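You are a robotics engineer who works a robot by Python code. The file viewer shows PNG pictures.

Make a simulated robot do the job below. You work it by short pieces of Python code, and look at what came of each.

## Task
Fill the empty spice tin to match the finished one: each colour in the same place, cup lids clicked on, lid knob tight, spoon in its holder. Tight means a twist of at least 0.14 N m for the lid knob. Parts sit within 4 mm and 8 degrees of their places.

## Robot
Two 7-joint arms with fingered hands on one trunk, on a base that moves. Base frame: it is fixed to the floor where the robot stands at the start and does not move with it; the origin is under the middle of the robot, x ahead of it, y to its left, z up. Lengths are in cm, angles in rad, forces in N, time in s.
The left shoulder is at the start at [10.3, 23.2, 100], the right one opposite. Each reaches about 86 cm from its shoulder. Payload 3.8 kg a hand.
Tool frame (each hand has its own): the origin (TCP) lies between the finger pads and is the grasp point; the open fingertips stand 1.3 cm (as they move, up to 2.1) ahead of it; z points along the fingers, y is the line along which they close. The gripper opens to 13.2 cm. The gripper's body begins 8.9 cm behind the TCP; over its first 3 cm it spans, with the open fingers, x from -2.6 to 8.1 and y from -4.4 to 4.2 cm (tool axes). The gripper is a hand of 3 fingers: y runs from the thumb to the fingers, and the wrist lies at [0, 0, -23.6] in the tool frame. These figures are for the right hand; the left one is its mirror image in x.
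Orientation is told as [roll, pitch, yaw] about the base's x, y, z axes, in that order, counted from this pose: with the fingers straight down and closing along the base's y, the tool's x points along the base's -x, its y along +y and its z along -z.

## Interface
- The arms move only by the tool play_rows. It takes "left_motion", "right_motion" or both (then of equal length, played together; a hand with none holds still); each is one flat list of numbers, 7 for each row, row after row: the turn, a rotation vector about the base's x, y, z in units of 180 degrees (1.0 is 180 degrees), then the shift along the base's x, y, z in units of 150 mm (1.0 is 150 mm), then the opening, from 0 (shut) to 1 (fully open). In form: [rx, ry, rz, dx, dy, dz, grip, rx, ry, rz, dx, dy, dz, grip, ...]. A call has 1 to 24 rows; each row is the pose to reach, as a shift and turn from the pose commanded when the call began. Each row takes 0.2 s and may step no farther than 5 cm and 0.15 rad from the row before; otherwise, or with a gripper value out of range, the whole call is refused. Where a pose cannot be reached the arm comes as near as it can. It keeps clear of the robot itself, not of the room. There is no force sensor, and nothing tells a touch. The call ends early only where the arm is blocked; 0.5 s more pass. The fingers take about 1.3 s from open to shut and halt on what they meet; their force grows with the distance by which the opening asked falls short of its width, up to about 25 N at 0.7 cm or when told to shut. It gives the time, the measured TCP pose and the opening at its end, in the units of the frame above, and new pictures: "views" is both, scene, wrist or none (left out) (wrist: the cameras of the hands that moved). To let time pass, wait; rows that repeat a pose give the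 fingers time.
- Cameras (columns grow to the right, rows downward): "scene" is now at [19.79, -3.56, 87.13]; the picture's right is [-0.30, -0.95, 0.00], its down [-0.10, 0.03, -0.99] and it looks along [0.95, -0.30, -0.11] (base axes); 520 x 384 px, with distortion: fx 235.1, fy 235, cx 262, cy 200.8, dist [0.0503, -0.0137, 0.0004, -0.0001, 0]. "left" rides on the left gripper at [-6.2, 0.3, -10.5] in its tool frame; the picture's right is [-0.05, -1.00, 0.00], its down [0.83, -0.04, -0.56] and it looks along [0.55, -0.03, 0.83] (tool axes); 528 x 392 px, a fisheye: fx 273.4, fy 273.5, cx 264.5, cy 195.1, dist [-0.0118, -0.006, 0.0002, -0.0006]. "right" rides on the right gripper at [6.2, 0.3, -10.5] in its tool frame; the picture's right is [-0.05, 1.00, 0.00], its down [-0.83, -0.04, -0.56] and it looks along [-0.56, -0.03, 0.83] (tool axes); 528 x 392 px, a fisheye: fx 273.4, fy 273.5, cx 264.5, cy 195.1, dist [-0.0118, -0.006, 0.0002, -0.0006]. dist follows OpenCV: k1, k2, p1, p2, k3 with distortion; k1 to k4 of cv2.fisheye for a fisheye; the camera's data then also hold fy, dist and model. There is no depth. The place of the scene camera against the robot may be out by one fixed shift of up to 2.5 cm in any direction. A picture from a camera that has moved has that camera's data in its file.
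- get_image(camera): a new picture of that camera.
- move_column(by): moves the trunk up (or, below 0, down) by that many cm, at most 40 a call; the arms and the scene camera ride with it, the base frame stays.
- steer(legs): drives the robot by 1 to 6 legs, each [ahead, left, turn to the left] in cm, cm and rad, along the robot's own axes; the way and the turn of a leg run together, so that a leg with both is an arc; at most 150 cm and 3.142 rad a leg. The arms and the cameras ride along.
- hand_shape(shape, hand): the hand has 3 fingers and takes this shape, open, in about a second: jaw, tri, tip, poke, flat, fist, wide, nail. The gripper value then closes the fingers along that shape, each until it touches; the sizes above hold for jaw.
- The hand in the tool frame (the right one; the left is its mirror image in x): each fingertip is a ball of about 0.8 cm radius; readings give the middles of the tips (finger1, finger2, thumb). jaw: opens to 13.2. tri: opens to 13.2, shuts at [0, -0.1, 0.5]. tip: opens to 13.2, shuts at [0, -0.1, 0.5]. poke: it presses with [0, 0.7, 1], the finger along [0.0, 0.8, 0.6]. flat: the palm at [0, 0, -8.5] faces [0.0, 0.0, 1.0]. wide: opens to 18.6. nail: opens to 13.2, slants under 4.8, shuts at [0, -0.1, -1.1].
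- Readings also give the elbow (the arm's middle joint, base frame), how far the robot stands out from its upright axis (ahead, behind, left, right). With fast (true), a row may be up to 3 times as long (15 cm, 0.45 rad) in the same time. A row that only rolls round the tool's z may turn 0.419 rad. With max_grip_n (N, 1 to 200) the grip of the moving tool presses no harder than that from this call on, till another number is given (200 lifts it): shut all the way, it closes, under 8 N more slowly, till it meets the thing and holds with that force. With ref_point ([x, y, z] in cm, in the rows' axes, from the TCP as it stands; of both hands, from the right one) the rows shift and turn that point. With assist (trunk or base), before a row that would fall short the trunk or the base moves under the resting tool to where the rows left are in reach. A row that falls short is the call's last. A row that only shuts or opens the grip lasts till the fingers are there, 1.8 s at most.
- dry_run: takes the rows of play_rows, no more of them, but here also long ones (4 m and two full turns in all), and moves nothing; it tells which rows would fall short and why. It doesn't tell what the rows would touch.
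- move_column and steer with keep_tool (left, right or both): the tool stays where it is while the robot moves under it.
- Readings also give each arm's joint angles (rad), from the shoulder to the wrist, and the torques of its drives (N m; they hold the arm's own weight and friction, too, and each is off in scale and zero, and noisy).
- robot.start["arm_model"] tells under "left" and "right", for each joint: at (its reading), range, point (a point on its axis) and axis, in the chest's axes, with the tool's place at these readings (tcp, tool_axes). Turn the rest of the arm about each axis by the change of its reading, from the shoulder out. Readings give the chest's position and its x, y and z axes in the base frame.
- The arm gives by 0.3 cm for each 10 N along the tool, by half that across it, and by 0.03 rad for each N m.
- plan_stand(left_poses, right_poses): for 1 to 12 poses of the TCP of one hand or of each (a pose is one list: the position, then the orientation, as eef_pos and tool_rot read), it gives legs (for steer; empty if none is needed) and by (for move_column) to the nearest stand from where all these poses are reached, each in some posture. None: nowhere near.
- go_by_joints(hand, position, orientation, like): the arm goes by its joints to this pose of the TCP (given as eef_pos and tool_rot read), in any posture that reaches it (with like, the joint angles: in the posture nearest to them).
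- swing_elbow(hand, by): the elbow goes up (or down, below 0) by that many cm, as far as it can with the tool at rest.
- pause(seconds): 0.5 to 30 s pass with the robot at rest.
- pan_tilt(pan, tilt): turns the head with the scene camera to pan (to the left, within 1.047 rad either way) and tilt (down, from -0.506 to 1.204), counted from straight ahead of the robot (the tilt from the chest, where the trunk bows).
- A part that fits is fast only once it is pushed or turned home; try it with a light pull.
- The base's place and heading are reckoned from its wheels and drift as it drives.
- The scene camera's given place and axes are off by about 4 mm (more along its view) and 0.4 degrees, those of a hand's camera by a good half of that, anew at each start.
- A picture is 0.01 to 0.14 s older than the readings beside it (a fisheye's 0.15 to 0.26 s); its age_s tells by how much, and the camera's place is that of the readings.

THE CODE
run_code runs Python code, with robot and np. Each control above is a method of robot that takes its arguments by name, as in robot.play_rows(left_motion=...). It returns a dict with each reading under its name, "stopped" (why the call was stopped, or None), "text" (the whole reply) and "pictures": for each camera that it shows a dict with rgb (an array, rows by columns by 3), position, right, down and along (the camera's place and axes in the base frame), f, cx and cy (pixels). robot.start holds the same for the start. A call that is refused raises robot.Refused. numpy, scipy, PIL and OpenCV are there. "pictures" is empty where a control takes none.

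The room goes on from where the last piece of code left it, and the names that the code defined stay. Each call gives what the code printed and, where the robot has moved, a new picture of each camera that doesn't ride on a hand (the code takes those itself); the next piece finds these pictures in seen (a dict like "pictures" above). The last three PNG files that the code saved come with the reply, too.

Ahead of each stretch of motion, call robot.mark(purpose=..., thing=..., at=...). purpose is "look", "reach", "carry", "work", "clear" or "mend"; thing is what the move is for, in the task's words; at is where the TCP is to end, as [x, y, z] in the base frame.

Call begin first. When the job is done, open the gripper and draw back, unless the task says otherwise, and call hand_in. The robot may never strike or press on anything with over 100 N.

Request:
begin()

```text
The code runs in /workdir/runs/start0.
time_s: 0.0
left_eef_pos: [43.6, 5.86, 106.69]
left_tool_rot: [-0.002, 0.0, 0.0]
left_gripper_width: 13.2
left_shape: jaw
left_fingertips: [[-1.17, 7.41, 0.52], [1.21, 7.48, 0.48], [0.03, -7.49, 0.43]]
left_joint angles: [2.595, 0.908, -1.098, 1.564, -1.035, 2.011, -0.15]
left_joint torques: [13.09, 2.41, 4.74, -2.57, -0.02, 0.01, 0.03]
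left_elbow: [37.11, 31.29, 116.31]
right_eef_pos: [31.33, -30.68, 114.38]
right_tool_rot: [0.0, 0.0, -0.001]
right_gripper_width: 13.22
right_shape: jaw
right_fingertips: [[1.26, 7.45, 0.55], [-1.21, 7.39, 0.54], [-0.03, -7.52, 0.42]]
right_joint angles: [0.913, 2.525, 0.333, 1.628, -0.525, 2.007, 2.15]
right_joint torques: [3.24, 9.09, 2.69, -3.24, 0.02, -0.1, 0.08]
right_elbow: [8.95, -43.65, 123.26]
trunk travel left (down, up): [-28.4, 19.7]
robot x, y, heading: [0.24, 0.02, -0.001]
stands out: [52.3, 29.3, 38.5, 51.6]
chest position: [5.74, -0.01, 98.65]
chest axes: [[0.8345, 0.0, -0.551], [0.0, 1.0, 0.0], [0.551, 0.0, 0.8345]]
head pan, tilt: [-0.305, 0.11]
at 0 s; pictures: scene
```

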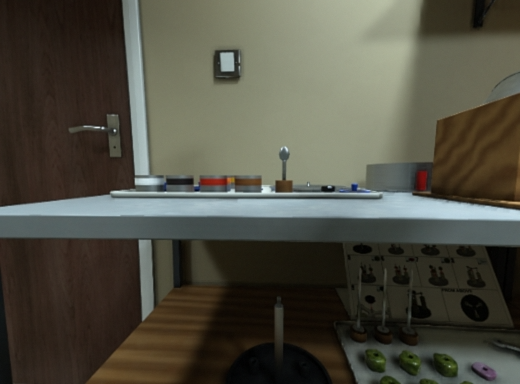

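```python
from PIL import Image
import cv2, json
print({k:v for k,v in robot.start.items() if k not in('pictures','text','arm_model')})
print(robot.start['arm_model'])
def save(p,name,s=2):
    im=Image.fromarray(p['rgb']); im=im.resize((im.width*s,im.height*s),Image.LANCZOS); im.save(name)
P={}
for c in ['scene','left','right']:
    r=robot.get_image(camera=c)
    p=r['pictures'][c]; P[c]=p
    print(c,{k:v for k,v in p.items() if k!='rgb'})
    save(p,c+'.png')
```

```text
{'stopped': None, 'time_s': 0.0, 'left_eef_pos': [43.6, 5.86, 106.69], 'left_tool_rot': [-0.002, 0.0, 0.0], 'left_gripper_width': 13.2, 'left_shape': 'jaw', 'left_fingertips': [[-1.17, 7.41, 0.52], [1.21, 7.48, 0.48], [0.03, -7.49, 0.43]], 'left_joint angles': [2.595, 0.908, -1.098, 1.564, -1.035, 2.011, -0.15], 'left_joint torques': [13.09, 2.41, 4.74, -2.57, -0.02, 0.01, 0.03], 'left_elbow': [37.11, 31.29, 116.31], 'right_eef_pos': [31.33, -30.68, 114.38], 'right_tool_rot': [0.0, 0.0, -0.001], 'right_gripper_width': 13.22, 'right_shape': 'jaw', 'right_fingertips': [[1.26, 7.45, 0.55], [-1.21, 7.39, 0.54], [-0.03, -7.52, 0.42]], 'right_joint angles': [0.913, 2.525, 0.333, 1.628, -0.525, 2.007, 2.15], 'right_joint torques': [3.24, 9.09, 2.69, -3.24, 0.02, -0.1, 0.08], 'right_elbow': [8.95, -43.65, 123.26], 'trunk travel left (down, up)': [-28.4, 19.7], 'robot x, y, heading': [0.24, 0.02, -0.001], 'stands out': [52.3, 29.3, 38.5, 51.6], 'chest position': [5.74, -0.01, 98.65], 'chest axes': [[0.8345, 0.0, -0.551], [0.0, 1.0, 0.0], [0.551, 0.0, 0.8345]], 'head pan, tilt': [-0.305, 0.11]}
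{'left': {'at': [2.59496, 0.9067, -1.09799, 1.56312, -1.03498, 2.00992, -0.14975], 'range': [[-1.15192, 2.96706], [-0.40143, 2.56563], [-2.56563, 2.56563], [0.03491, 2.51327], [-2.86234, 2.86234], [-2.00713, 2.00713], [-3.00197, 3.00197]], 'point': [[2.0, 17.39, 0.0], [3.06, 23.17, 3.61], [7.19, 26.44, 11.73], [16.46, 31.39, 31.92], [16.56, 23.9, 38.49], [14.1, 5.8, 47.21], [17.13, 5.79, 42.62]], 'axis': [[0.0, -0.9553, -0.2955], [-0.8543, -0.1536, 0.4966], [-0.4271, -0.3373, -0.839], [0.8955, -0.2862, -0.3408], [0.1219, 0.8942, -0.4307], [0.8252, 0.1499, 0.5445], [-0.551, 0.0016, 0.8345]], 'slides': [False, False, False, False, False, False, False], 'tcp': [27.12, 5.76, 27.48], 'tool_axes': [[-0.8345, -0.0006, -0.551], [0.0004, 1.0, -0.0017], [0.551, -0.0016, -0.8345]]}, 'right': {'at': [0.91228, 2.52497, 0.33371, 1.62857, -0.52604, 2.0073, 2.1499], 'range': [[-1.15192, 2.96706], [-0.40143, 2.56563], [-2.56563, 2.56563], [0.03491, 2.51327], [-2.86234, 2.86234], [-2.00713, 2.00713], [-3.00197, 3.00197]], 'point': [[2.0, -17.39, 0.0], [3.61, -24.06, 0.76], [-1.04, -30.33, 6.47], [-10.8, -43.6, 22.17], [-8.35, -40.72, 31.4], [-0.26, -30.7, 47.02], [2.78, -30.7, 42.43]], 'axis': [[0.0, -0.9553, 0.2955], [-0.612, -0.2337, -0.7555], [-0.4812, -0.6481, 0.5903], [-0.7934, 0.6083, 0.021], [0.3998, 0.4949, 0.7715], [-0.4557, 0.8377, -0.3012], [0.5517, 0.0003, -0.834]], 'slides': [False, False, False, False, False, False, False], 'tcp': [12.78, -30.7, 27.3], 'tool_axes': [[-0.834, 0.0013, -0.5517], [0.0009, 1.0, 0.0009], [0.5517, 0.0003, -0.834]]}}
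scene {'position': array([19.79, -3.56, 87.13]), 'right': array([-0.3008, -0.9537,  0.    ]), 'down': array([-0.1048,  0.033 , -0.9939]), 'along': array([ 0.9479, -0.299 , -0.1098]), 'f': 235.1, 'cx': 262.0, 'cy': 200.8, 'fy': 235.0, 'dist': array([ 0.0503, -0.0137,  0.0004, -0.0001,  0.    ]), 'model': 'radial', 'age_s': 0.023}
left {'position': array([ 49.79,   6.19, 117.17]), 'right': array([ 0.0536, -0.9985,  0.0017]), 'down': array([-0.8309, -0.0437,  0.5547]), 'along': array([-0.5539, -0.0312, -0.832 ]), 'f': 273.4, 'cx': 264.5, 'cy': 195.1, 'fy': 273.5, 'dist': array([-0.0118, -0.006 ,  0.0002, -0.0006]), 'model': 'fisheye', 'age_s': 0.179}
right {'position': array([ 25.21, -30.44, 125.06]), 'right': array([ 5.380e-02,  9.986e-01, -2.000e-04]), 'down': array([ 0.8298, -0.0446,  0.5563]), 'along': array([ 0.5555, -0.0302, -0.831 ]), 'f': 273.4, 'cx': 264.5, 'cy': 195.1, 'fy': 273.5, 'dist': array([-0.0118, -0.006 ,  0.0002, -0.0006]), 'model': 'fisheye', 'age_s': 0.179}
at 0 s; pictures: scene.png, left.png, right.png
```

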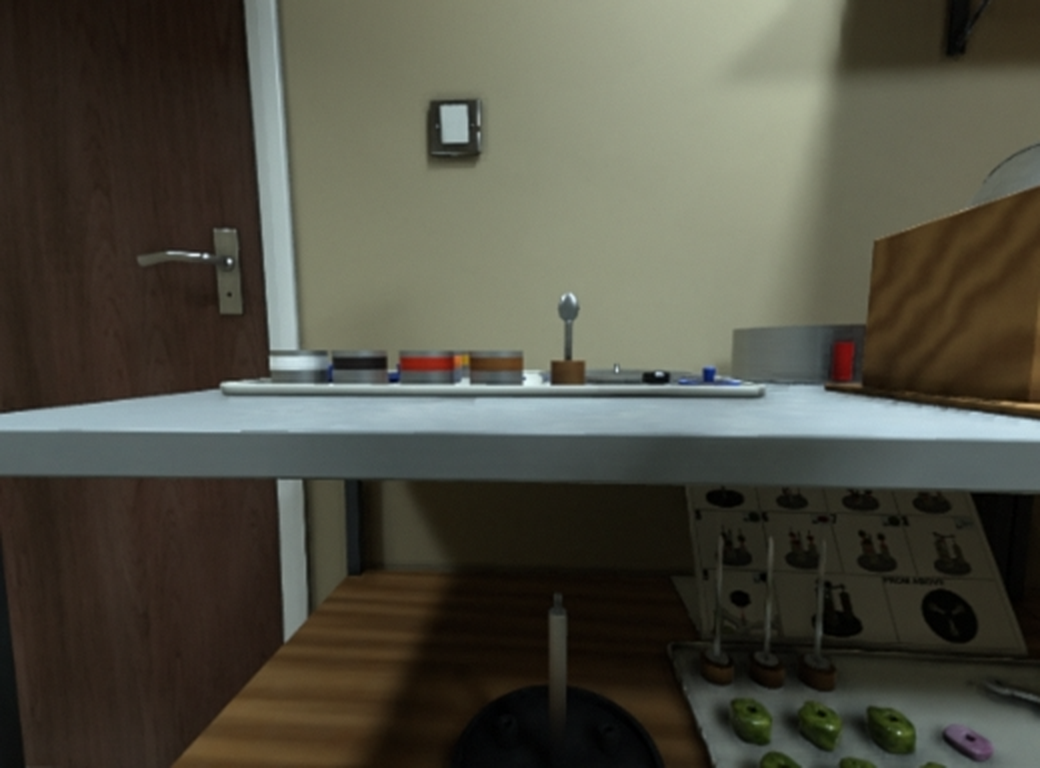

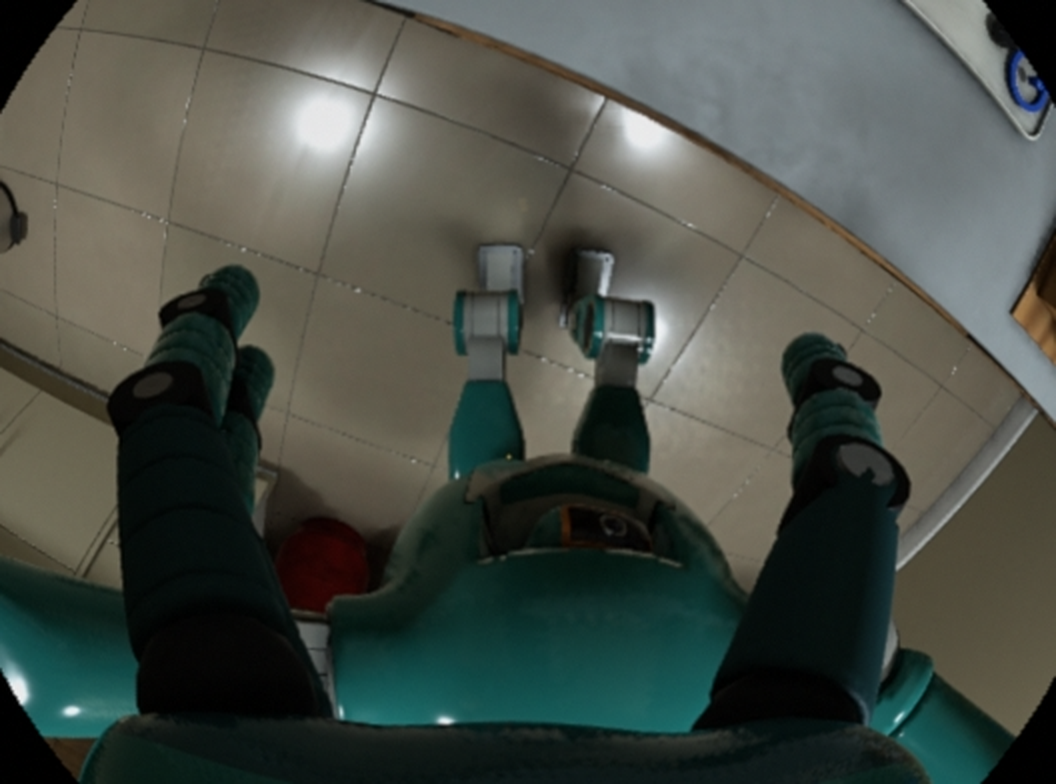

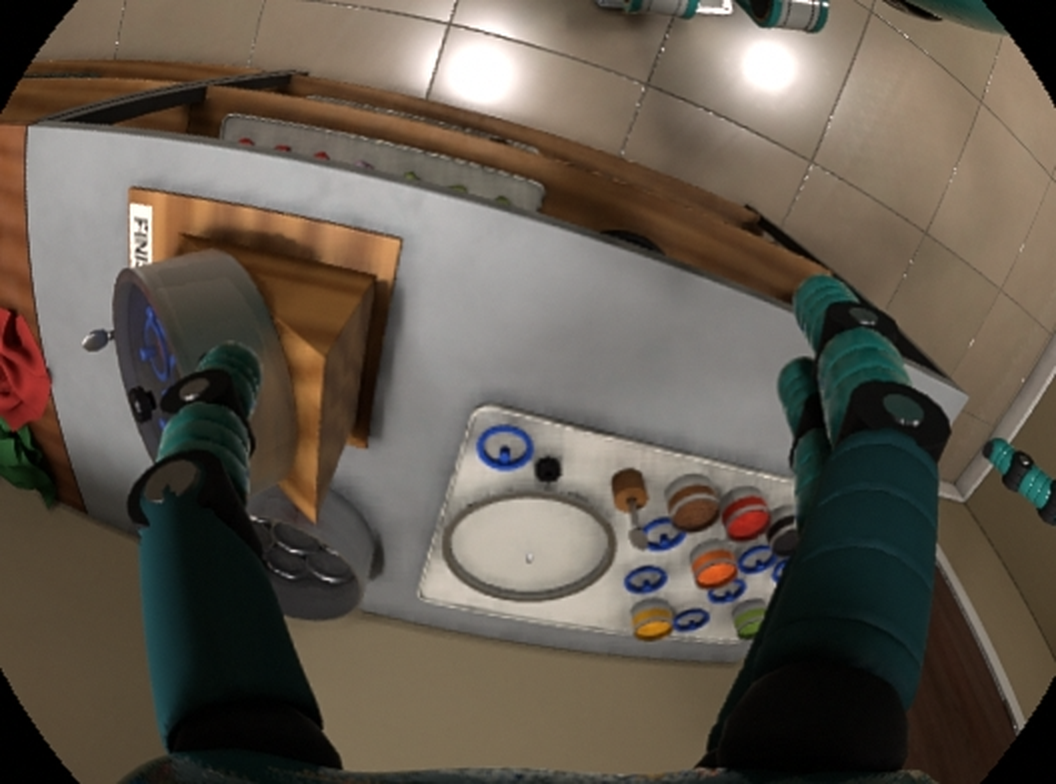

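```python
from scipy.spatial.transform import Rotation as Rot
def ray(p,u,v):
    K=np.array([[p['f'],0,p['cx']],[0,p.get('fy',p['f']),p['cy']],[0,0,1.]])
    pt=np.array([[[u,v]]],float)
    if p['model']=='fisheye': n=cv2.fisheye.undistortPoints(pt,K,np.array(p['dist'],float).reshape(4,1))[0,0]
    else: n=cv2.undistortPoints(pt,K,np.array(p['dist'],float))[0,0]
    d=n[0]*p['right']+n[1]*p['down']+p['along']; return d/np.linalg.norm(d)
def hit(p,u,v,z):
    d=ray(p,u,v); return p['position']+d*(z-p['position'][2])/d[2]
def proj(p,X):
    X=np.atleast_2d(np.array(X,float))-p['position']
    c=np.stack([X@p['right'],X@p['down'],X@p['along']],1)
    k=p['dist']; fy=p.get('fy',p['f'])
    if p['model']=='fisheye':
        r=np.hypot(c[:,0],c[:,1])+1e-12; th=np.arctan2(r,c[:,2])
        td=th*(1+k[0]*th**2+k[1]*th**4+k[2]*th**6+k[3]*th**8)
        x=c[:,0]/r*td; y=c[:,1]/r*td
    else:
        a=c[:,0]/c[:,2]; b=c[:,1]/c[:,2]; r2=a*a+b*b; g=1+k[0]*r2+k[1]*r2**2+k[4]*r2**3
        x=a*g+2*k[2]*a*b+k[3]*(r2+2*a*a); y=b*g+k[2]*(r2+2*b*b)+2*k[3]*a*b
    return np.stack([p['f']*x+p['cx'],fy*y+p['cy']],1)
def tri(obs):
    A=np.zeros((3,3)); b=np.zeros(3)
    for p,u,v in obs:
        d=ray(p,u,v); M=np.eye(3)-np.outer(d,d); A+=M; b+=M@p['position']
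    X=np.linalg.solve(A,b)
    return X,[np.round(proj(p,X)[0]-[u,v],1) for p,u,v in obs]
np.set_printoptions(precision=2,suppress=True,linewidth=150)
S0=P['scene']; R0=P['right']; L0=P['left']
print('spoon top',tri([(S0,284.5,146),(R0,320,274)]))
print('knob',tri([(S0,328,186),(R0,274,235)]))
print('lid stud',tri([(S0,308,182),(R0,264.5,279.5)]))
print('cup lid knob',tri([(S0,354.5,184),(R0,252,227)]))
robot.mark(purpose='look',thing='spice tins and parts')
r=robot.move_column(by=19)
print(r['text'])
r=robot.pan_tilt(pan=-0.55,tilt=0.5)
print(r['text'])
S1=r['pictures']['scene']; save(S1,'scene.png')
```

```text
spoon top (array([ 64.68, -22.39,  92.95]), [array([-0.4, -0.3]), array([-0.5, -0.3])])
knob (array([ 61.49, -30.63,  84.92]), [array([-0.6, -0.3]), array([-0.5, -0.4])])
lid stud (array([ 74.84, -33.28,  85.36]), [array([-0.7, -0.4]), array([-0.7, -0.5])])
cup lid knob (array([ 58.78, -34.75,  85.37]), [array([-0.7, -0.3]), array([-0.6, -0.5])])
time_s: 2.9
left_eef_pos: [43.74, 5.77, 125.61]
left_tool_rot: [-0.001, 0.002, 0.0]
left_gripper_width: 13.2
left_shape: jaw
left_fingertips: [[-1.17, 7.41, 0.52], [1.21, 7.48, 0.48], [0.03, -7.49, 0.43]]
left_joint angles: [2.135, 0.744, -1.089, 1.307, -1.168, 2.005, -0.391]
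left_joint torques: [14.76, 4.67, 4.96, -1.97, -0.03, 0.12, 0.07]
left_elbow: [30.89, 29.18, 135.6]
right_eef_pos: [31.73, -30.74, 133.27]
right_tool_rot: [-0.002, 0.002, -0.001]
right_gripper_width: 13.22
right_shape: jaw
right_fingertips: [[1.26, 7.45, 0.55], [-1.21, 7.39, 0.54], [-0.03, -7.52, 0.42]]
right_joint angles: [0.115, 2.571, 0.527, 1.452, -0.555, 1.899, 1.99]
right_joint torques: [6.97, 6.64, 3.28, -3.42, -0.05, -0.01, 0.13]
right_elbow: [6.13, -40.27, 145.01]
trunk travel left (down, up): [-47.4, 0.7]
robot x, y, heading: [0.26, 0.02, -0.001]
stands out: [52.5, 28.0, 36.5, 48.2]
chest position: [-0.76, -0.06, 117.67]
chest axes: [[0.986, 0.0001, -0.1669], [-0.0001, 1.0, 0.0001], [0.1669, 0.0, 0.986]]
head pan, tilt: [-0.305, 0.11]
time_s: 4.2
left_eef_pos: [43.42, 5.71, 125.65]
left_tool_rot: [-0.001, 0.002, -0.001]
left_gripper_width: 13.2
left_shape: jaw
left_fingertips: [[-1.17, 7.41, 0.52], [1.21, 7.48, 0.48], [0.03, -7.49, 0.43]]
left_joint angles: [2.136, 0.744, -1.089, 1.306, -1.166, 2.009, -0.391]
left_joint torques: [14.71, 4.56, 4.65, -2.14, -0.02, 0.05, 0.06]
left_elbow: [31.06, 28.89, 135.97]
right_eef_pos: [31.49, -30.73, 133.33]
right_tool_rot: [-0.002, -0.002, -0.001]
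right_gripper_width: 13.22
right_shape: jaw
right_fingertips: [[1.26, 7.45, 0.55], [-1.21, 7.39, 0.54], [-0.03, -7.52, 0.42]]
right_joint angles: [0.119, 2.571, 0.527, 1.454, -0.555, 1.899, 1.991]
right_joint torques: [6.86, 7.02, 2.96, -3.44, 0.01, -0.1, 0.06]
right_elbow: [5.77, -40.15, 144.85]
trunk travel left (down, up): [-47.4, 0.7]
robot x, y, heading: [0.24, 0.02, -0.001]
stands out: [52.3, 28.0, 36.5, 48.2]
chest position: [-1.02, -0.06, 117.79]
chest axes: [[0.9863, 0.0, -0.1652], [0.0, 1.0, 0.0], [0.1652, 0.0, 0.9863]]
head pan, tilt: [-0.552, 0.497]
at 4 s; pictures: scene, scene.png
```

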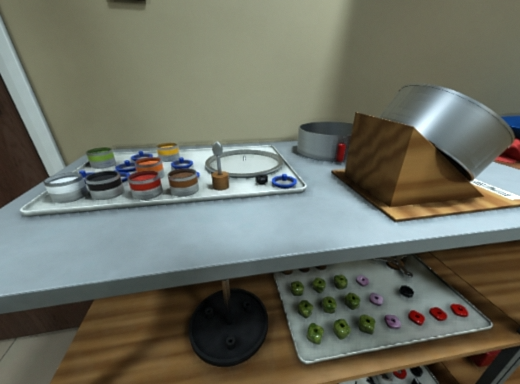

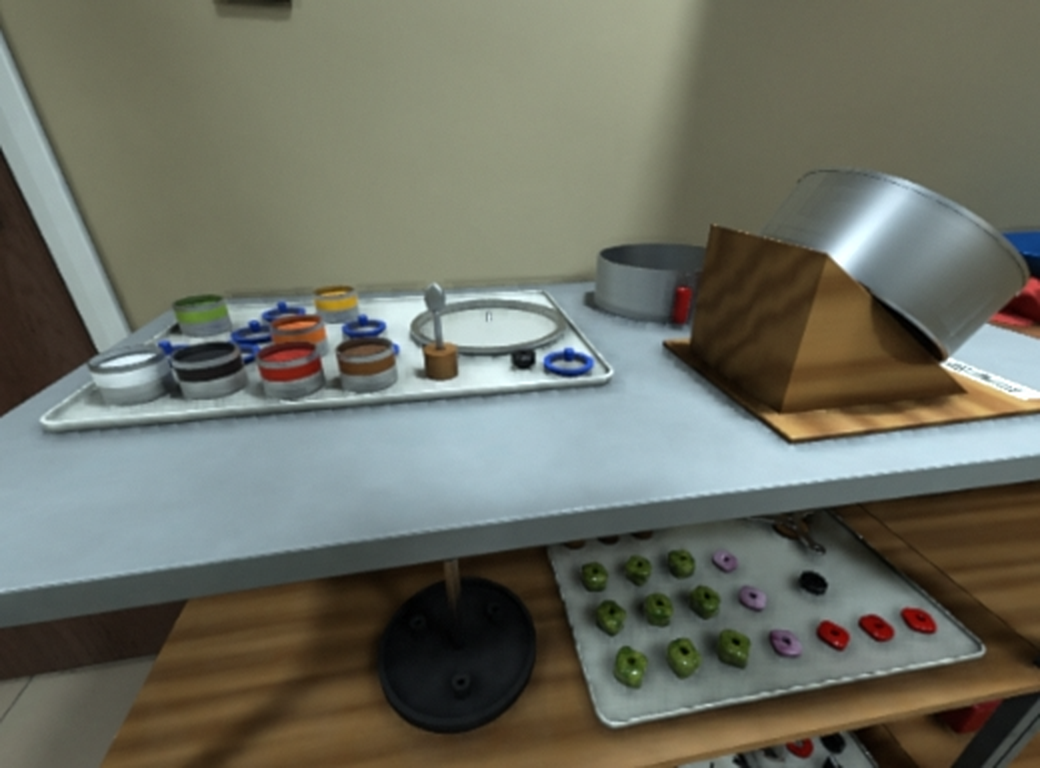

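```python
R1=robot.get_image(camera='right')['pictures']['right']; save(R1,'right.png')
print({k:v for k,v in R1.items() if k!='rgb'})
print({k:v for k,v in S1.items() if k!='rgb'})
def crop(p,box,name,s=5):
    im=Image.fromarray(p['rgb']).crop(box); im=im.resize((im.width*s,im.height*s),Image.BICUBIC); im.save(name)
crop(S1,(10,110,320,230),'c1.png',4)
crop(R0,(190,190,420,340),'c2.png',5)
```

```text
{'position': array([ 25.22, -30.47, 143.82]), 'right': array([ 0.05,  1.  , -0.  ]), 'down': array([ 0.83, -0.04,  0.56]), 'along': array([ 0.56, -0.03, -0.83]), 'f': 273.4, 'cx': 264.5, 'cy': 195.1, 'fy': 273.5, 'dist': array([-0.01, -0.01,  0.  , -0.  ]), 'model': 'fisheye', 'age_s': 0.16}
{'position': array([ 20.52,  -5.97, 104.58]), 'right': array([-0.52, -0.85,  0.  ]), 'down': array([-0.41,  0.25, -0.88]), 'along': array([ 0.75, -0.46, -0.48]), 'f': 235.1, 'cx': 262.0, 'cy': 200.8, 'fy': 235.0, 'dist': array([ 0.05, -0.01,  0.  , -0.  ,  0.  ]), 'model': 'radial', 'age_s': 0.037}
at 4 s; pictures: right.png, c1.png, c2.png
```

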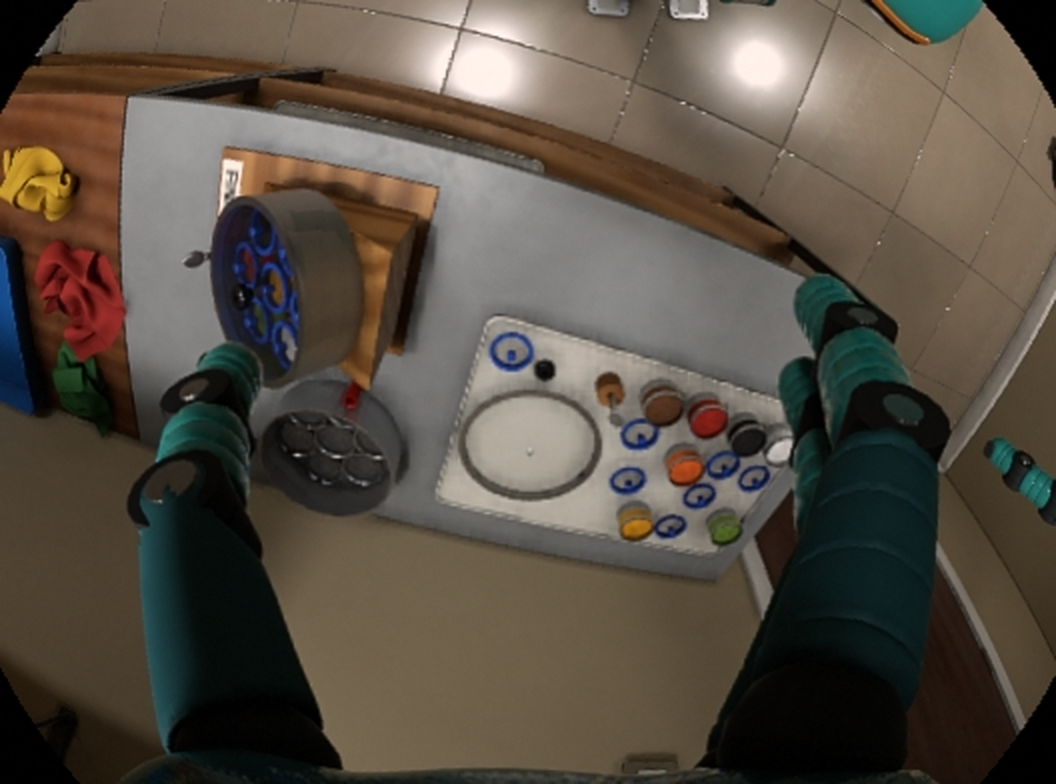

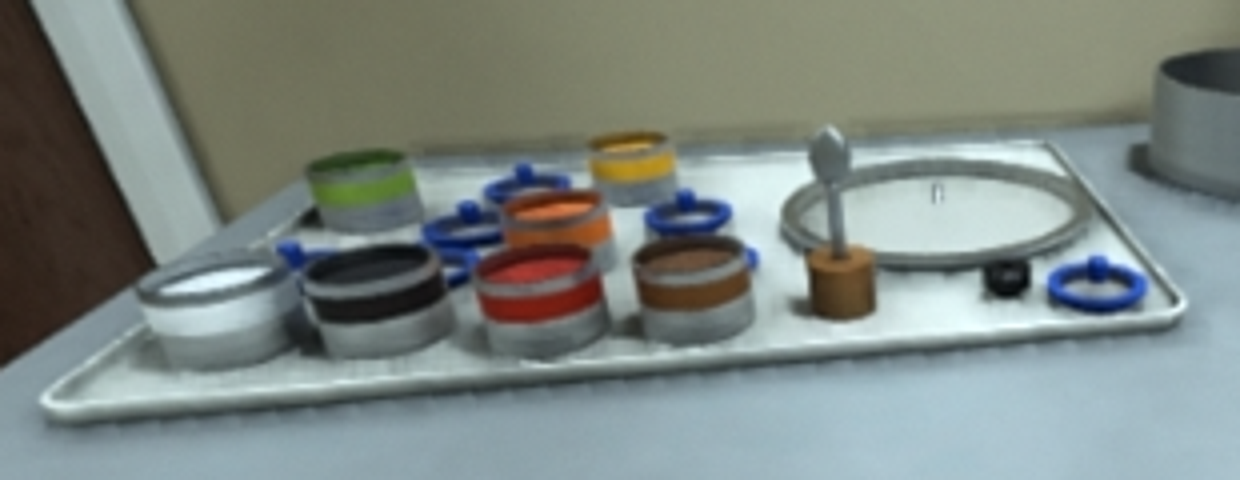

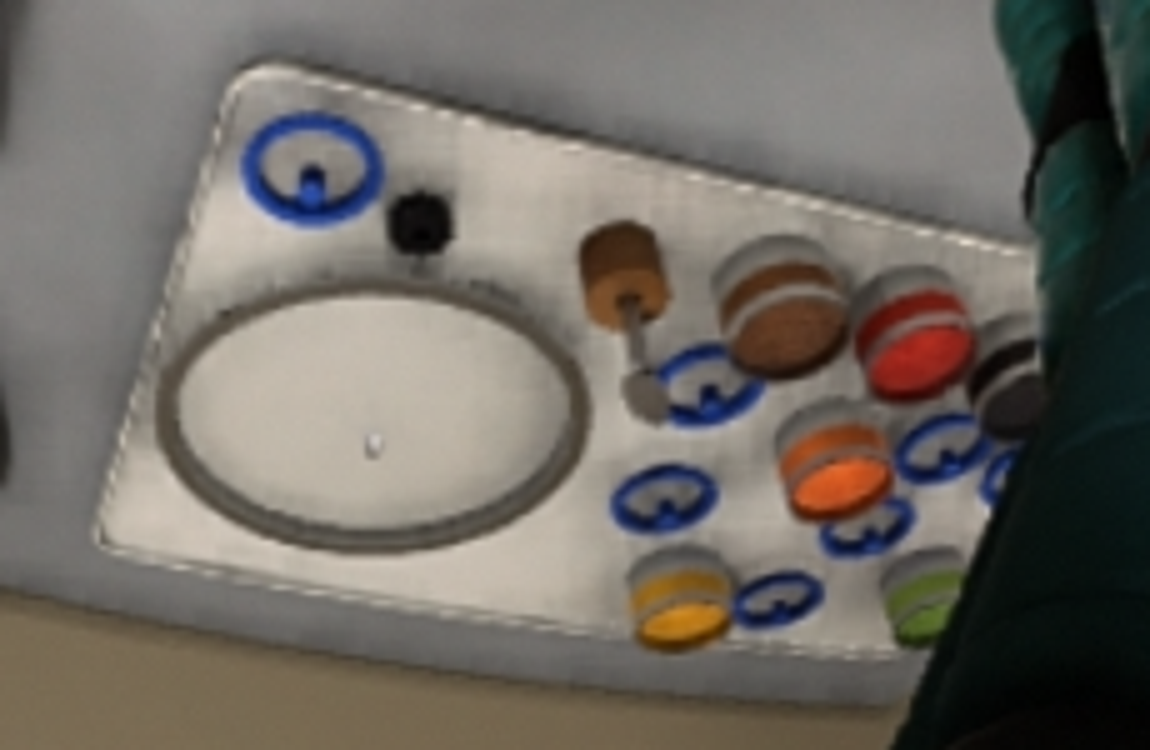

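```python
from PIL import ImageDraw
def ortho(p,z,x0,x1,y0,y1,s=10,grid=5,name=None,Rm=None,org=(0,0)):
    # picture: up = +x, left = +y
    xs=np.arange(x1,x0,-1/s); ys=np.arange(y1,y0,-1/s)
    X,Y=np.meshgrid(xs,ys,indexing='ij')
    W=np.stack([X.ravel(),Y.ravel(),np.full(X.size,z)],1)
    uv=proj(p,W)
    mx=uv[:,0].reshape(X.shape).astype(np.float32); my=uv[:,1].reshape(X.shape).astype(np.float32)
    im=Image.fromarray(cv2.remap(p['rgb'],mx,my,cv2.INTER_CUBIC))
    if grid:
        d=ImageDraw.Draw(im,'RGBA')
        for x in np.arange(np.ceil(x0/grid)*grid,x1,grid):
            d.line([(0,(x1-x)*s),(im.width,(x1-x)*s)],fill=(255,255,0,60)); d.text((2,(x1-x)*s),'%g'%x,fill=(255,255,0,255))
        for y in np.arange(np.ceil(y0/grid)*grid,y1,grid):
            d.line([((y1-y)*s,0),((y1-y)*s,im.height)],fill=(255,255,0,60)); d.text(((y1-y)*s+2,2),'%g'%y,fill=(255,255,0,255))
    if name: im.save(name)
    return im
for nm,obs in {
 'board near corner':[(S1,395.5,221),(R0,200.5,119),(R1,219.5,93)],
 'stud':[(S1,244,158),(R0,264.5,279),(R1,265,226.3),(S0,308,183)],
 'spoon':[(S1,217.3,147.5),(R0,319.3,269.3),(S0,284.5,153)],
 'red holder top':[(S1,341,144),(R1,175.5,202),(S0,422,171)],
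 'stand apex':[(S1,356,112.5),(R0,158,261),(R1,183.5,193.5)],
 'stand apex2':[(S1,414,126),(R0,162,173),(S0,437,121)],
 }.items(): print(nm,tri(obs))
ortho(R1,82.8,10,110,-110,20,8,10,'o1.png')
ortho(S1,82.8,10,110,-110,20,8,10,'o2.png')
crop(R1,(80,70,220,270),'c1.png',5)
```

```text
board near corner (array([ 37.54, -41.52,  83.13]), [array([-3.9, -1.9]), array([-0.4, -2. ]), array([-0.8, -1.1])])
stud (array([ 74.94, -33.35,  84.97]), [array([-1.4, -1.5]), array([-1. , -1.1]), array([-0.7, -0.8]), array([-0.7,  0.1])])
spoon (array([ 64.7 , -22.46,  91.58]), [array([-1. , -0.6]), array([-1.2, -1. ]), array([-0.2, -0.3])])
red holder top (array([ 62.87, -56.18,  87.97]), [array([-1.1, -0.6]), array([-1.8, -2.1]), array([-2. , -0.2])])
stand apex (array([ 54.9 , -49.24,  97.36]), [array([-2.4, -1.3]), array([-1.9, -2.3]), array([-0.1, -0.5])])
stand apex2 (array([ 42.57, -42.75,  96.05]), [array([-25.9,   6.8]), array([14.8, 13. ]), array([ 55.1, -14.7])])
at 4 s; pictures: o1.png, o2.png, c1.png
```

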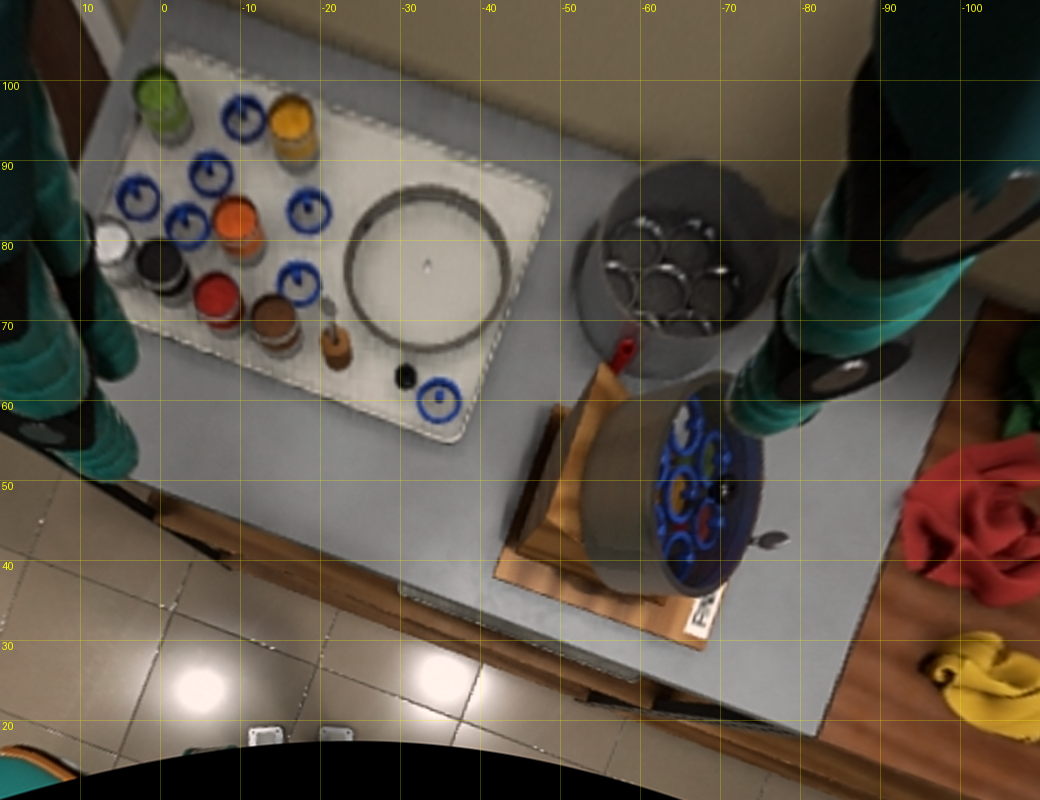

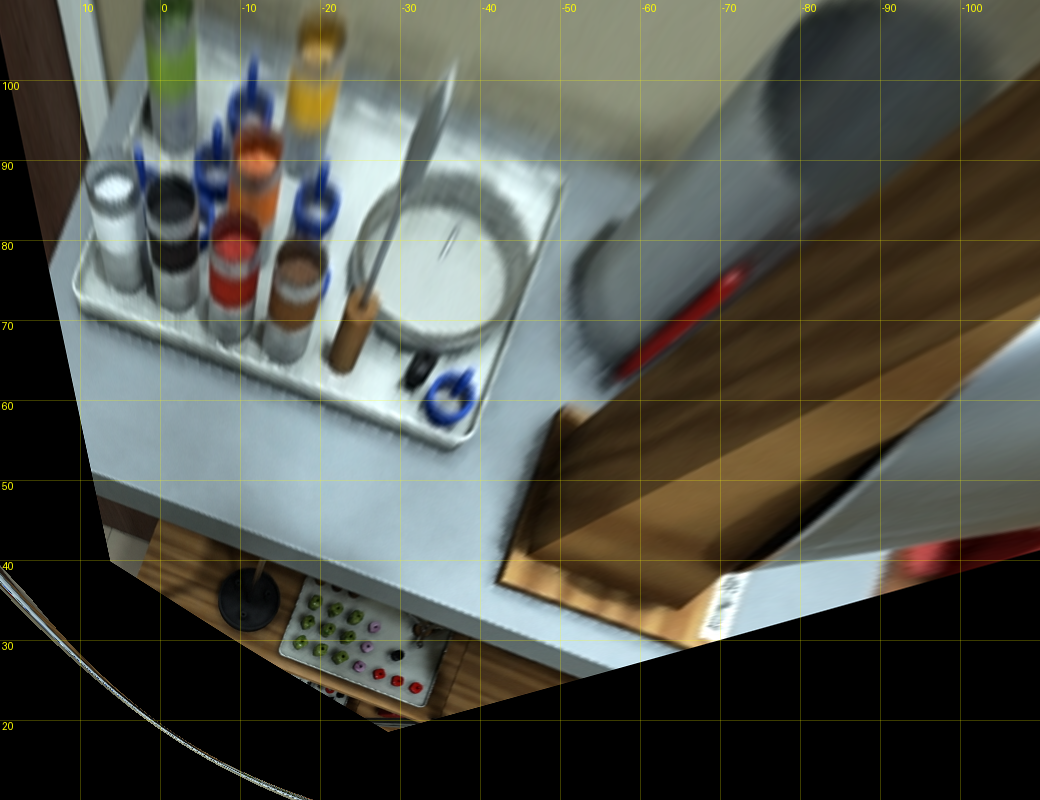

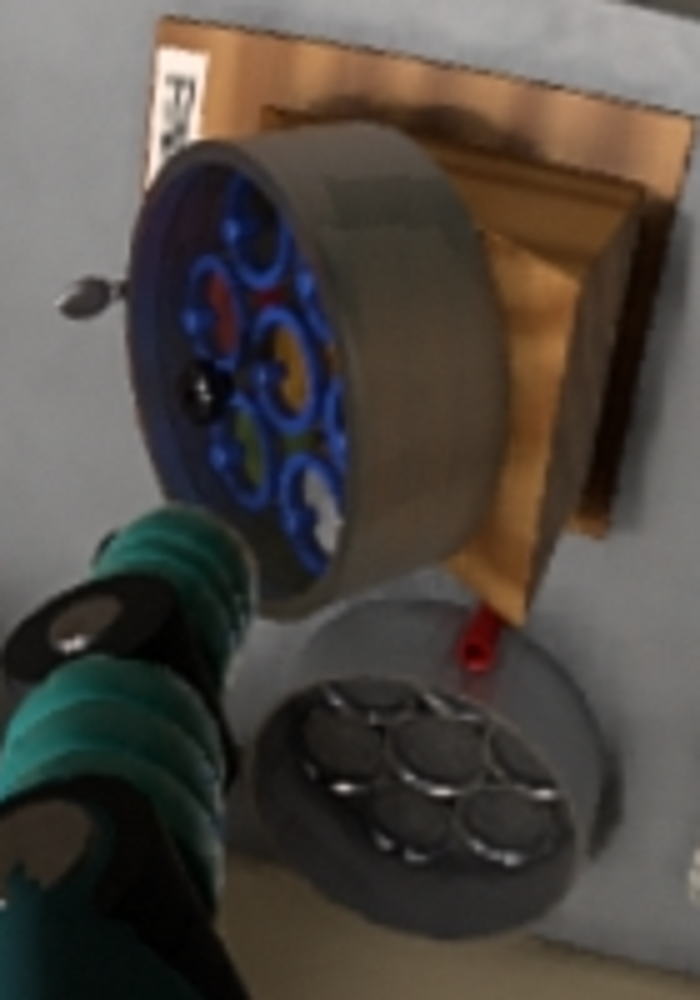

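```python
L1=robot.get_image(camera='left')['pictures']['left']; save(L1,'left.png')
print({k:v for k,v in L1.items() if k!='rgb'})
# table edge
for (u,v) in [(65,48),(200,66),(280,90),(398,135)]: print(hit(R1,u,v,82.6))
for (u,v) in [(0,296),(130,279),(260,261),(519,228)]: print(hit(S1,u,v,82.6))
def pose(x,y,z,yaw): return [x,y,z,0,0,yaw]
for nm,ps in {'tin':[pose(78,-66,90,-0.35),pose(78,-66,99,-0.35)],
  'tin+green':[pose(78,-66,90,-0.35),pose(78,-66,99,-0.35),pose(94,-1,88,-0.35)],
  'tin+near':[pose(78,-66,90,-0.35),pose(78,-66,99,-0.35),pose(67,-14,88,-0.35)],
  }.items():
    try: print(nm,robot.plan_stand(right_poses=ps)['text'])
    except Exception as e: print(nm,e)
```

```text
{'position': array([ 49.89,   6.09, 136.  ]), 'right': array([ 0.05, -1.  ,  0.  ]), 'down': array([-0.83, -0.04,  0.55]), 'along': array([-0.55, -0.03, -0.83]), 'f': 273.4, 'cx': 264.5, 'cy': 195.1, 'fy': 273.5, 'dist': array([-0.01, -0.01,  0.  , -0.  ]), 'model': 'fisheye', 'age_s': 0.194}
[ 18.08 -81.48  82.6 ]
[ 31.1 -45.2  82.6]
[ 38.15 -27.8   82.6 ]
[49.47  2.56 82.6 ]
[51.39  8.74 82.6 ]
[46.51 -3.34 82.6 ]
[ 40.84 -18.14  82.6 ]
[ 26.35 -56.73  82.6 ]
tin legs: [[7.5, -22.5, 0.0], [0.0, 0.0, 1.047]]
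by: 0.0
tin+green legs: None
by: None
tin+near legs: [[7.5, -22.5, 0.0], [0.0, 0.0, 1.047]]
by: 0.0
at 4 s; pictures: scene, left.png
```

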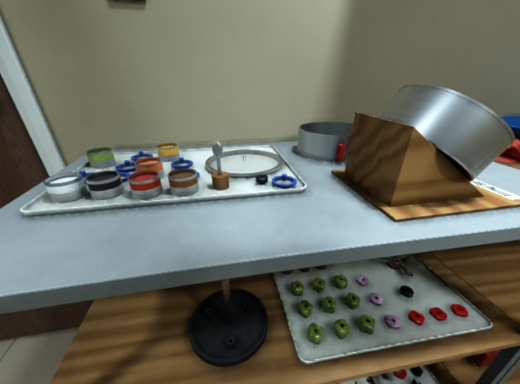

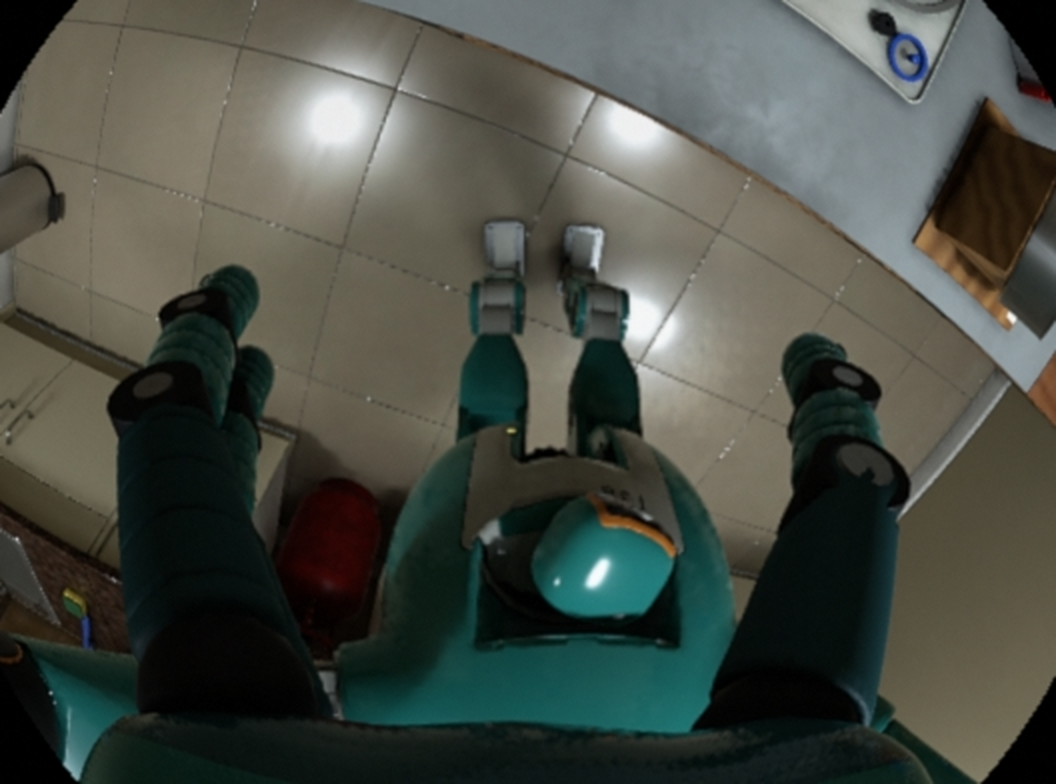

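```python
TA=-0.362
nU=np.array([np.cos(TA),np.sin(TA)]); nV=np.array([-np.sin(TA),np.cos(TA)])
U0=45.2
def uv(p): return np.array([nU@np.array(p[:2])-U0,nV@np.array(p[:2])])
def xy(u,v): return nU*(u+U0)+nV*v
print([uv(p) for p in [(18.08,-81.48),(31.1,-45.2),(38.15,-27.8),(49.47,2.56),(51.39,8.74),(26.35,-56.73)]])
def probe(rp=None,lp=None):
    kw={}
    if rp: kw['right_poses']=rp
    if lp: kw['left_poses']=lp
    r=robot.plan_stand(**kw)
    if r['legs'] is None: return None
    x,y,h=0.24,0.02,0
    for a,l,t in r['legs']:
        x+=a*np.cos(h)-l*np.sin(h); y+=a*np.sin(h)+l*np.cos(h); h+=t
    return uv((x,y)),round(np.degrees(h-TA)),r['by'],r['legs']
for u in [30,35,40,45,50,55,58,60,63]:
    p=xy(u,-5); print(u,probe([pose(p[0],p[1],88,TA)]))
for u in [25,30,35,40,45,50]:
    p=xy(u,-15); q=xy(u,15); print('both',u,probe([pose(p[0],p[1],88,TA)],[pose(q[0],q[1],88,TA)]))
```

```text
[array([  0.56, -69.8 ]), array([ -0.11, -31.26]), array([  0.32, -12.49]), array([ 0.16, 19.91]), array([-0.24, 26.37]), array([ -0.47, -43.72])]
30 (array([-30.95,   5.42]), 21, -10.0, [[15.0, 0.0, 0.0]])
35 (array([-30.95,   5.42]), 36, -10.0, [[15.0, 0.0, 0.0], [0.0, 0.0, 0.262]])
40 (array([-30.95,   5.42]), 51, -10.0, [[15.0, 0.0, 0.0], [0.0, 0.0, 0.524]])
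45 (array([-30.95,   5.42]), 51, -10.0, [[15.0, 0.0, 0.0], [0.0, 0.0, 0.524]])
50 (array([-30.95,   5.42]), 51, -10.0, [[15.0, 0.0, 0.0], [0.0, 0.0, 0.524]])
55 None
58 None
60 None
63 None
both 25 (array([-30.95,   5.42]), 6, -10.0, [[15.0, 0.0, 0.0], [0.0, 0.0, -0.262]])
both 30 (array([-30.95,   5.42]), 6, -10.0, [[15.0, 0.0, 0.0], [0.0, 0.0, -0.262]])
both 35 None
both 40 None
both 45 None
both 50 None
at 4 s; pictures: scene
```

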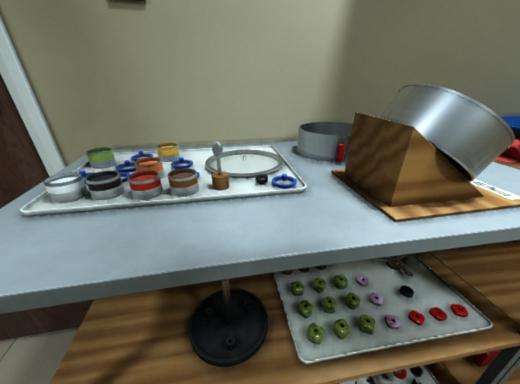

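```python
for u in [48,51,52,53,54]:
  for v in [-5,-30]:
    p=xy(u,v); print(u,v,probe([pose(p[0],p[1],88,TA)]))
AM=robot.start['arm_model']
def fk(hand,q,full=False):
    m=AM[hand]; R=np.eye(3); t=np.zeros(3); pts=[]
    for i in range(7):
        a=np.array(m['axis'][i]); a=a/np.linalg.norm(a); p=np.array(m['point'][i])
        pts.append(R@p+t)
        Ri=Rot.from_rotvec(a*(q[i]-m['at'][i])).as_matrix()
        t=R@(p-Ri@p)+t; R=R@Ri
    pos=R@np.array(m['tcp'])+t; ax=R@np.array(m['tool_axes']).T
    return (pos,ax,np.array(pts)) if full else (pos,ax)
C=np.array(r['chest axes']).T; c0=np.array(r['chest position'])
pos,ax,pts=fk('right',r['right_joint angles'],True); print(C@pos+c0,r['right_eef_pos'],C@ax,(C@pts.T).T+c0,r['right_elbow'])
# max shoulder-wrist
for q4 in [0.035,0.2,0.4,0.6,0.8,1.0]:
    q=np.array(r['right_joint angles']); q[3]=q4; _,_,pts=fk('right',q,True); print(q4,np.linalg.norm(pts[5]-pts[1]))
```

```text
48 -5 (array([-30.95,   5.42]), 51, -10.0, [[15.0, 0.0, 0.0], [0.0, 0.0, 0.524]])
48 -30 (array([-30.  , -18.28]), 51, -10.0, [[7.5, -22.5, 0.0], [0.0, 0.0, 0.524]])
51 -5 (array([-30.95,   5.42]), 81, 0.0, [[15.0, 0.0, 0.0], [0.0, 0.0, 1.047]])
51 -30 (array([-30.  , -18.28]), 51, -10.0, [[7.5, -22.5, 0.0], [0.0, 0.0, 0.524]])
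52 -5 (array([-30.  , -18.28]), 81, -10.0, [[7.5, -22.5, 0.0], [0.0, 0.0, 1.047]])
52 -30 (array([-30.  , -18.28]), 81, 0.0, [[7.5, -22.5, 0.0], [0.0, 0.0, 1.047]])
53 -5 None
53 -30 (array([-29.05, -41.98]), 81, -10.0, [[0.0, -45.0, 0.0], [0.0, 0.0, 1.047]])
54 -5 None
54 -30 None
[ 31.43 -30.78 133.52] [31.49, -30.73, 133.33] [[-1.  0.  0.]
 [ 0.  1. -0.]
 [-0. -0. -1.]] [[  0.95 -17.45 117.46]
 [  1.19 -24.35 117.44]
 [  1.81 -29.59 125.54]
 [  5.77 -40.47 145.13]
 [ 13.88 -38.53 150.61]
 [ 31.36 -30.71 157.17]
 [ 31.38 -30.72 151.66]] [5.77, -40.15, 144.85]
0.035 62.09970506665407
0.2 62.28662627943775
0.4 61.94613620207128
0.6 60.987685019423466
0.8 59.4208967258664
1.0 57.26151055638198
at 4 s; pictures: scene
```

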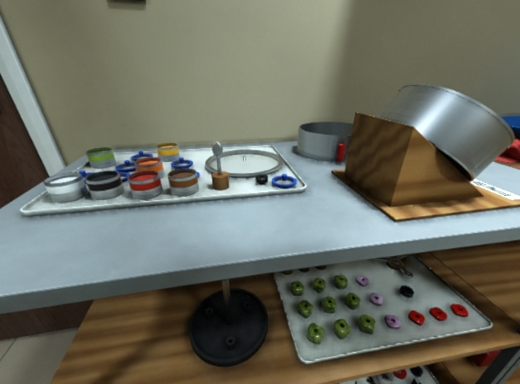

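```python
def sym(p,a,b):
    d1=ray(p,a[0]/2,a[1]/2); d2=ray(p,b[0]/2,b[1]/2); o=p['position']; M=np.array([1,-1,1.])
    o2=o*M; d2=d2*M
    A=np.stack([d1,-d2],1); t=np.linalg.lstsq(A,o2-o,rcond=None)[0]
    return o+d1*t[0], o2+d2*t[1]
for nm,a,b in [('foot out',(486,222),(604,227)),('knee out',(472,282),(628,290)),('knee in',(524,282),(576,288)),('thigh out',(458,435),(641,435)),('plate low',(477,432),(637,434)),('plate top',(462,545),(682,552)),('recess',(476,646),(679,646)),('side',(395,520),(712,530)),('side2',(378,620),(735,630))]:
    print(nm,sym(L1,a,b))
print('start posture')
for nm,a,b in [('foot out',(480,246),(612,252)),('knee out',(456,294),(654,304)),('thigh out',(450,450),(650,450)),('plate',(468,500),(682,512)),('recess',(480,562),(682,566))]:
    print(nm,sym(L0,a,b))
```

```text
foot out (array([11.31, 14.85,  2.8 ]), array([11.63, 14.84,  2.71]))
knee out (array([10.59, 14.73, 41.14]), array([10.59, 14.73, 41.14]))
knee in (array([10.27,  5.  , 39.37]), array([ 9.68,  4.96, 39.61]))
thigh out (array([-3.06, 14.43, 69.7 ]), array([-2.23, 14.34, 69.03]))
plate low (array([ 5.48, 10.66, 79.57]), array([ 5.88, 10.64, 79.25]))
plate top (array([ 11.63,  10.19, 104.05]), array([ 11.42,  10.18, 104.31]))
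recess (array([ 10.58,   8.32, 113.93]), array([ 10.54,   8.32, 114.01]))
side (array([-0.58, 20.25, 90.5 ]), array([-0.76, 20.24, 90.7 ]))
side2 (array([ -0.77,  19.67, 105.29]), array([ -1.17,  19.63, 105.93]))
start posture
foot out (array([10.38, 14.76,  1.14]), array([10.65, 14.76,  1.05]))
knee out (array([15.61, 15.49, 40.  ]), array([15.7 , 15.49, 39.96]))
thigh out (array([-1.85, 14.87, 56.26]), array([-1.02, 14.77, 55.54]))
plate (array([15.64,  9.62, 83.54]), array([15.2 ,  9.59, 83.98]))
recess (array([15.66,  8.14, 90.39]), array([15.56,  8.14, 90.51]))
at 4 s; pictures: none, as the robot has not moved
```

```python
from scipy.spatial.transform import Slerp
from scipy.interpolate import CubicSpline, PchipInterpolator
R0m=np.diag([-1.,1,-1])
def Rtool(rpy): return Rot.from_euler('xyz',rpy).as_matrix()@R0m
def rpy_of(R): return Rot.from_matrix(R@R0m).as_euler('xyz')
ST={'r':r}
CMD={}
def sync(hand,rr=None,grip=None):
    rr=rr or ST['r']
    g=CMD.get(hand,{}).get('g',1.0) if grip is None else grip
    CMD[hand]={'p':np.array(rr[hand+'_eef_pos'],float),'R':Rtool(rr[hand+'_tool_rot']),'g':g}
sync('left'); sync('right')
def path(hand,wps,vmax=4.2,wmax=0.125,acc=1.3,nmin=1,blend=3.0,gdone=0.8,n=None):
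    """wps: list of (pos, rpy or R or None, grip or None). Rounded corners, eased timing."""
    c=CMD[hand]; Ps=[c['p']]; Rs=[c['R']]; Gs=[c['g']]
    for p,o,g in wps:
        Ps.append(Ps[-1] if p is None else np.array(p,float))
        Rs.append(Rs[-1] if o is None else (np.array(o) if np.ndim(o)==2 else Rtool(o)))
        Gs.append(Gs[-1] if g is None else g)
    Ps=np.array(Ps); RR=Rot.from_matrix(np.array(Rs))
    L=[max(np.linalg.norm(Ps[i+1]-Ps[i]),(RR[i+1]*RR[i].inv()).magnitude()*vmax/wmax,1e-3) for i in range(len(Ps)-1)]
    S=np.r_[0,np.cumsum(L)]; sl=Slerp(S,RR)
    def P(s):
        for i in range(1,len(S)-1):
            b=min(blend,L[i-1]/2,L[i]/2)
            if abs(s-S[i])<b:
                t=(s-S[i]+b)/(2*b); a=Ps[i]+(Ps[i-1]-Ps[i])*b/L[i-1]; e=Ps[i]+(Ps[i+1]-Ps[i])*b/L[i]
                return (1-t)**2*a+2*t*(1-t)*Ps[i]+t*t*e
        return np.array([np.interp(s,S,Ps[:,k]) for k in range(3)])
    T=S[-1]; m=nmin if n is None else n
    while True:
        v=np.array([min(vmax,acc*(i+1),acc*0.8*(m-i)) for i in range(m)])
        if v.sum()>=T or n is not None: break
        m+=1
    ss=np.minimum(np.cumsum(v)/v.sum()*T,T)
    return [(P(s),sl(s).as_matrix(),float(np.interp(s,S,Gs))) for s in ss]
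def rows_of(hand,poses):
    c=CMD[hand]; out=[]
    for p,R,g in poses:
        out+=list(Rot.from_matrix(R@c['R'].T).as_rotvec()/np.pi)+list((p-c['p'])/15)+[float(np.clip(g,0,1))]
    return [float(x) for x in out]
LOG=[]
def play(right=None,left=None,views='wrist',quiet=False,**kw):
    n=max(len(right or []),len(left or []))
    if right: right=right+[right[-1]]*(n-len(right))
    if left: left=left+[left[-1]]*(n-len(left))
    for i in range(0,n,24):
        a={}
        if right: a['right_motion']=rows_of('right',right[i:i+24])
        if left: a['left_motion']=rows_of('left',left[i:i+24])
        rr=robot.play_rows(views=views if i+24>=n else 'none',**a,**kw); ST['r']=rr; LOG.append(rr)
        for h,ps in(('right',right),('left',left)):
            if ps:
                p,R,g=ps[i:i+24][-1]; CMD[h]={'p':np.array(p),'R':R,'g':g}
        if rr['stopped']:
            print('STOPPED',rr['stopped']); print(rr['text']); break
    if not quiet:
        for h,ps in(('right',right),('left',left)):
            if ps: show(h)
    return rr
def show(h='right'):
    rr=ST['r']
    print('t',rr['time_s'],h,'pos',rr[h+'_eef_pos'],'err',np.array(rr[h+'_eef_pos'])-CMD[h]['p'],'rot',rr[h+'_tool_rot'],'w',rr[h+'_gripper_width'],'\n  tips',rr[h+'_fingertips'],'elbow',rr[h+'_elbow'],'\n  q',rr[h+'_joint angles'],'tau',rr[h+'_joint torques'])
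def dry(right=None,left=None):
    a={}
    if right: a['right_motion']=rows_of('right',right[:24])
    if left: a['left_motion']=rows_of('left',left[:24])
    return robot.dry_run(**a)['text']
ps=path('right',[([30,-66,122],[0,0,0],0.25)])
print(len(ps),dry(ps))
```

```text
12 every row is in reach
right fingertips at the last pose, as now bent (base frame): [[28.8, -58.6, 121.6], [31.2, -58.6, 121.6], [30.0, -73.5, 121.7]]
at 4 s; pictures: scene
```

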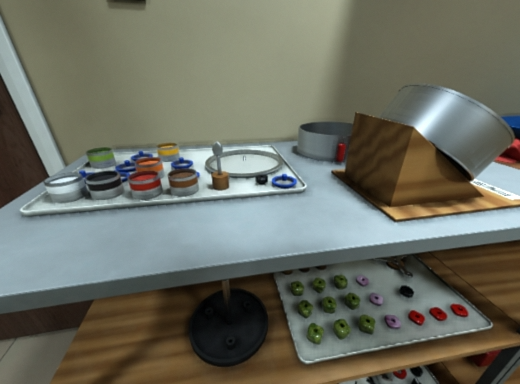

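```python
robot.mark(purpose='look',thing='finished spice tin',at=[31,-68,120])
ps=path('right',[([31,-68,120],[0,0,0],1.0)])
print(dry(ps))
rr=play(ps)
R2=robot.get_image(camera='right')['pictures']['right']; save(R2,'right.png')
crop(R2,(170,100,370,330),'c1.png',5)
```

```text
every row is in reach
right fingertips at the last pose, as now bent (base frame): [[29.8, -60.6, 119.6], [32.2, -60.6, 119.6], [31.0, -75.5, 119.7]]
t 7.2 right pos [31.07, -67.84, 120.08] err [0.07 0.16 0.08] rot [0.002, -0.003, 0.001] w 13.22 
  tips [[1.26, 7.45, 0.55], [-1.21, 7.39, 0.54], [-0.03, -7.52, 0.42]] elbow [8.46, -50.21, 135.51] 
  q [-0.176, 2.222, 0.091, 0.81, -0.908, 1.789, 0.976] tau [6.77, 18.95, 3.13, -2.36, -0.1, -0.17, 0.12]
at 7 s; pictures: scene, right.png, c1.png
```

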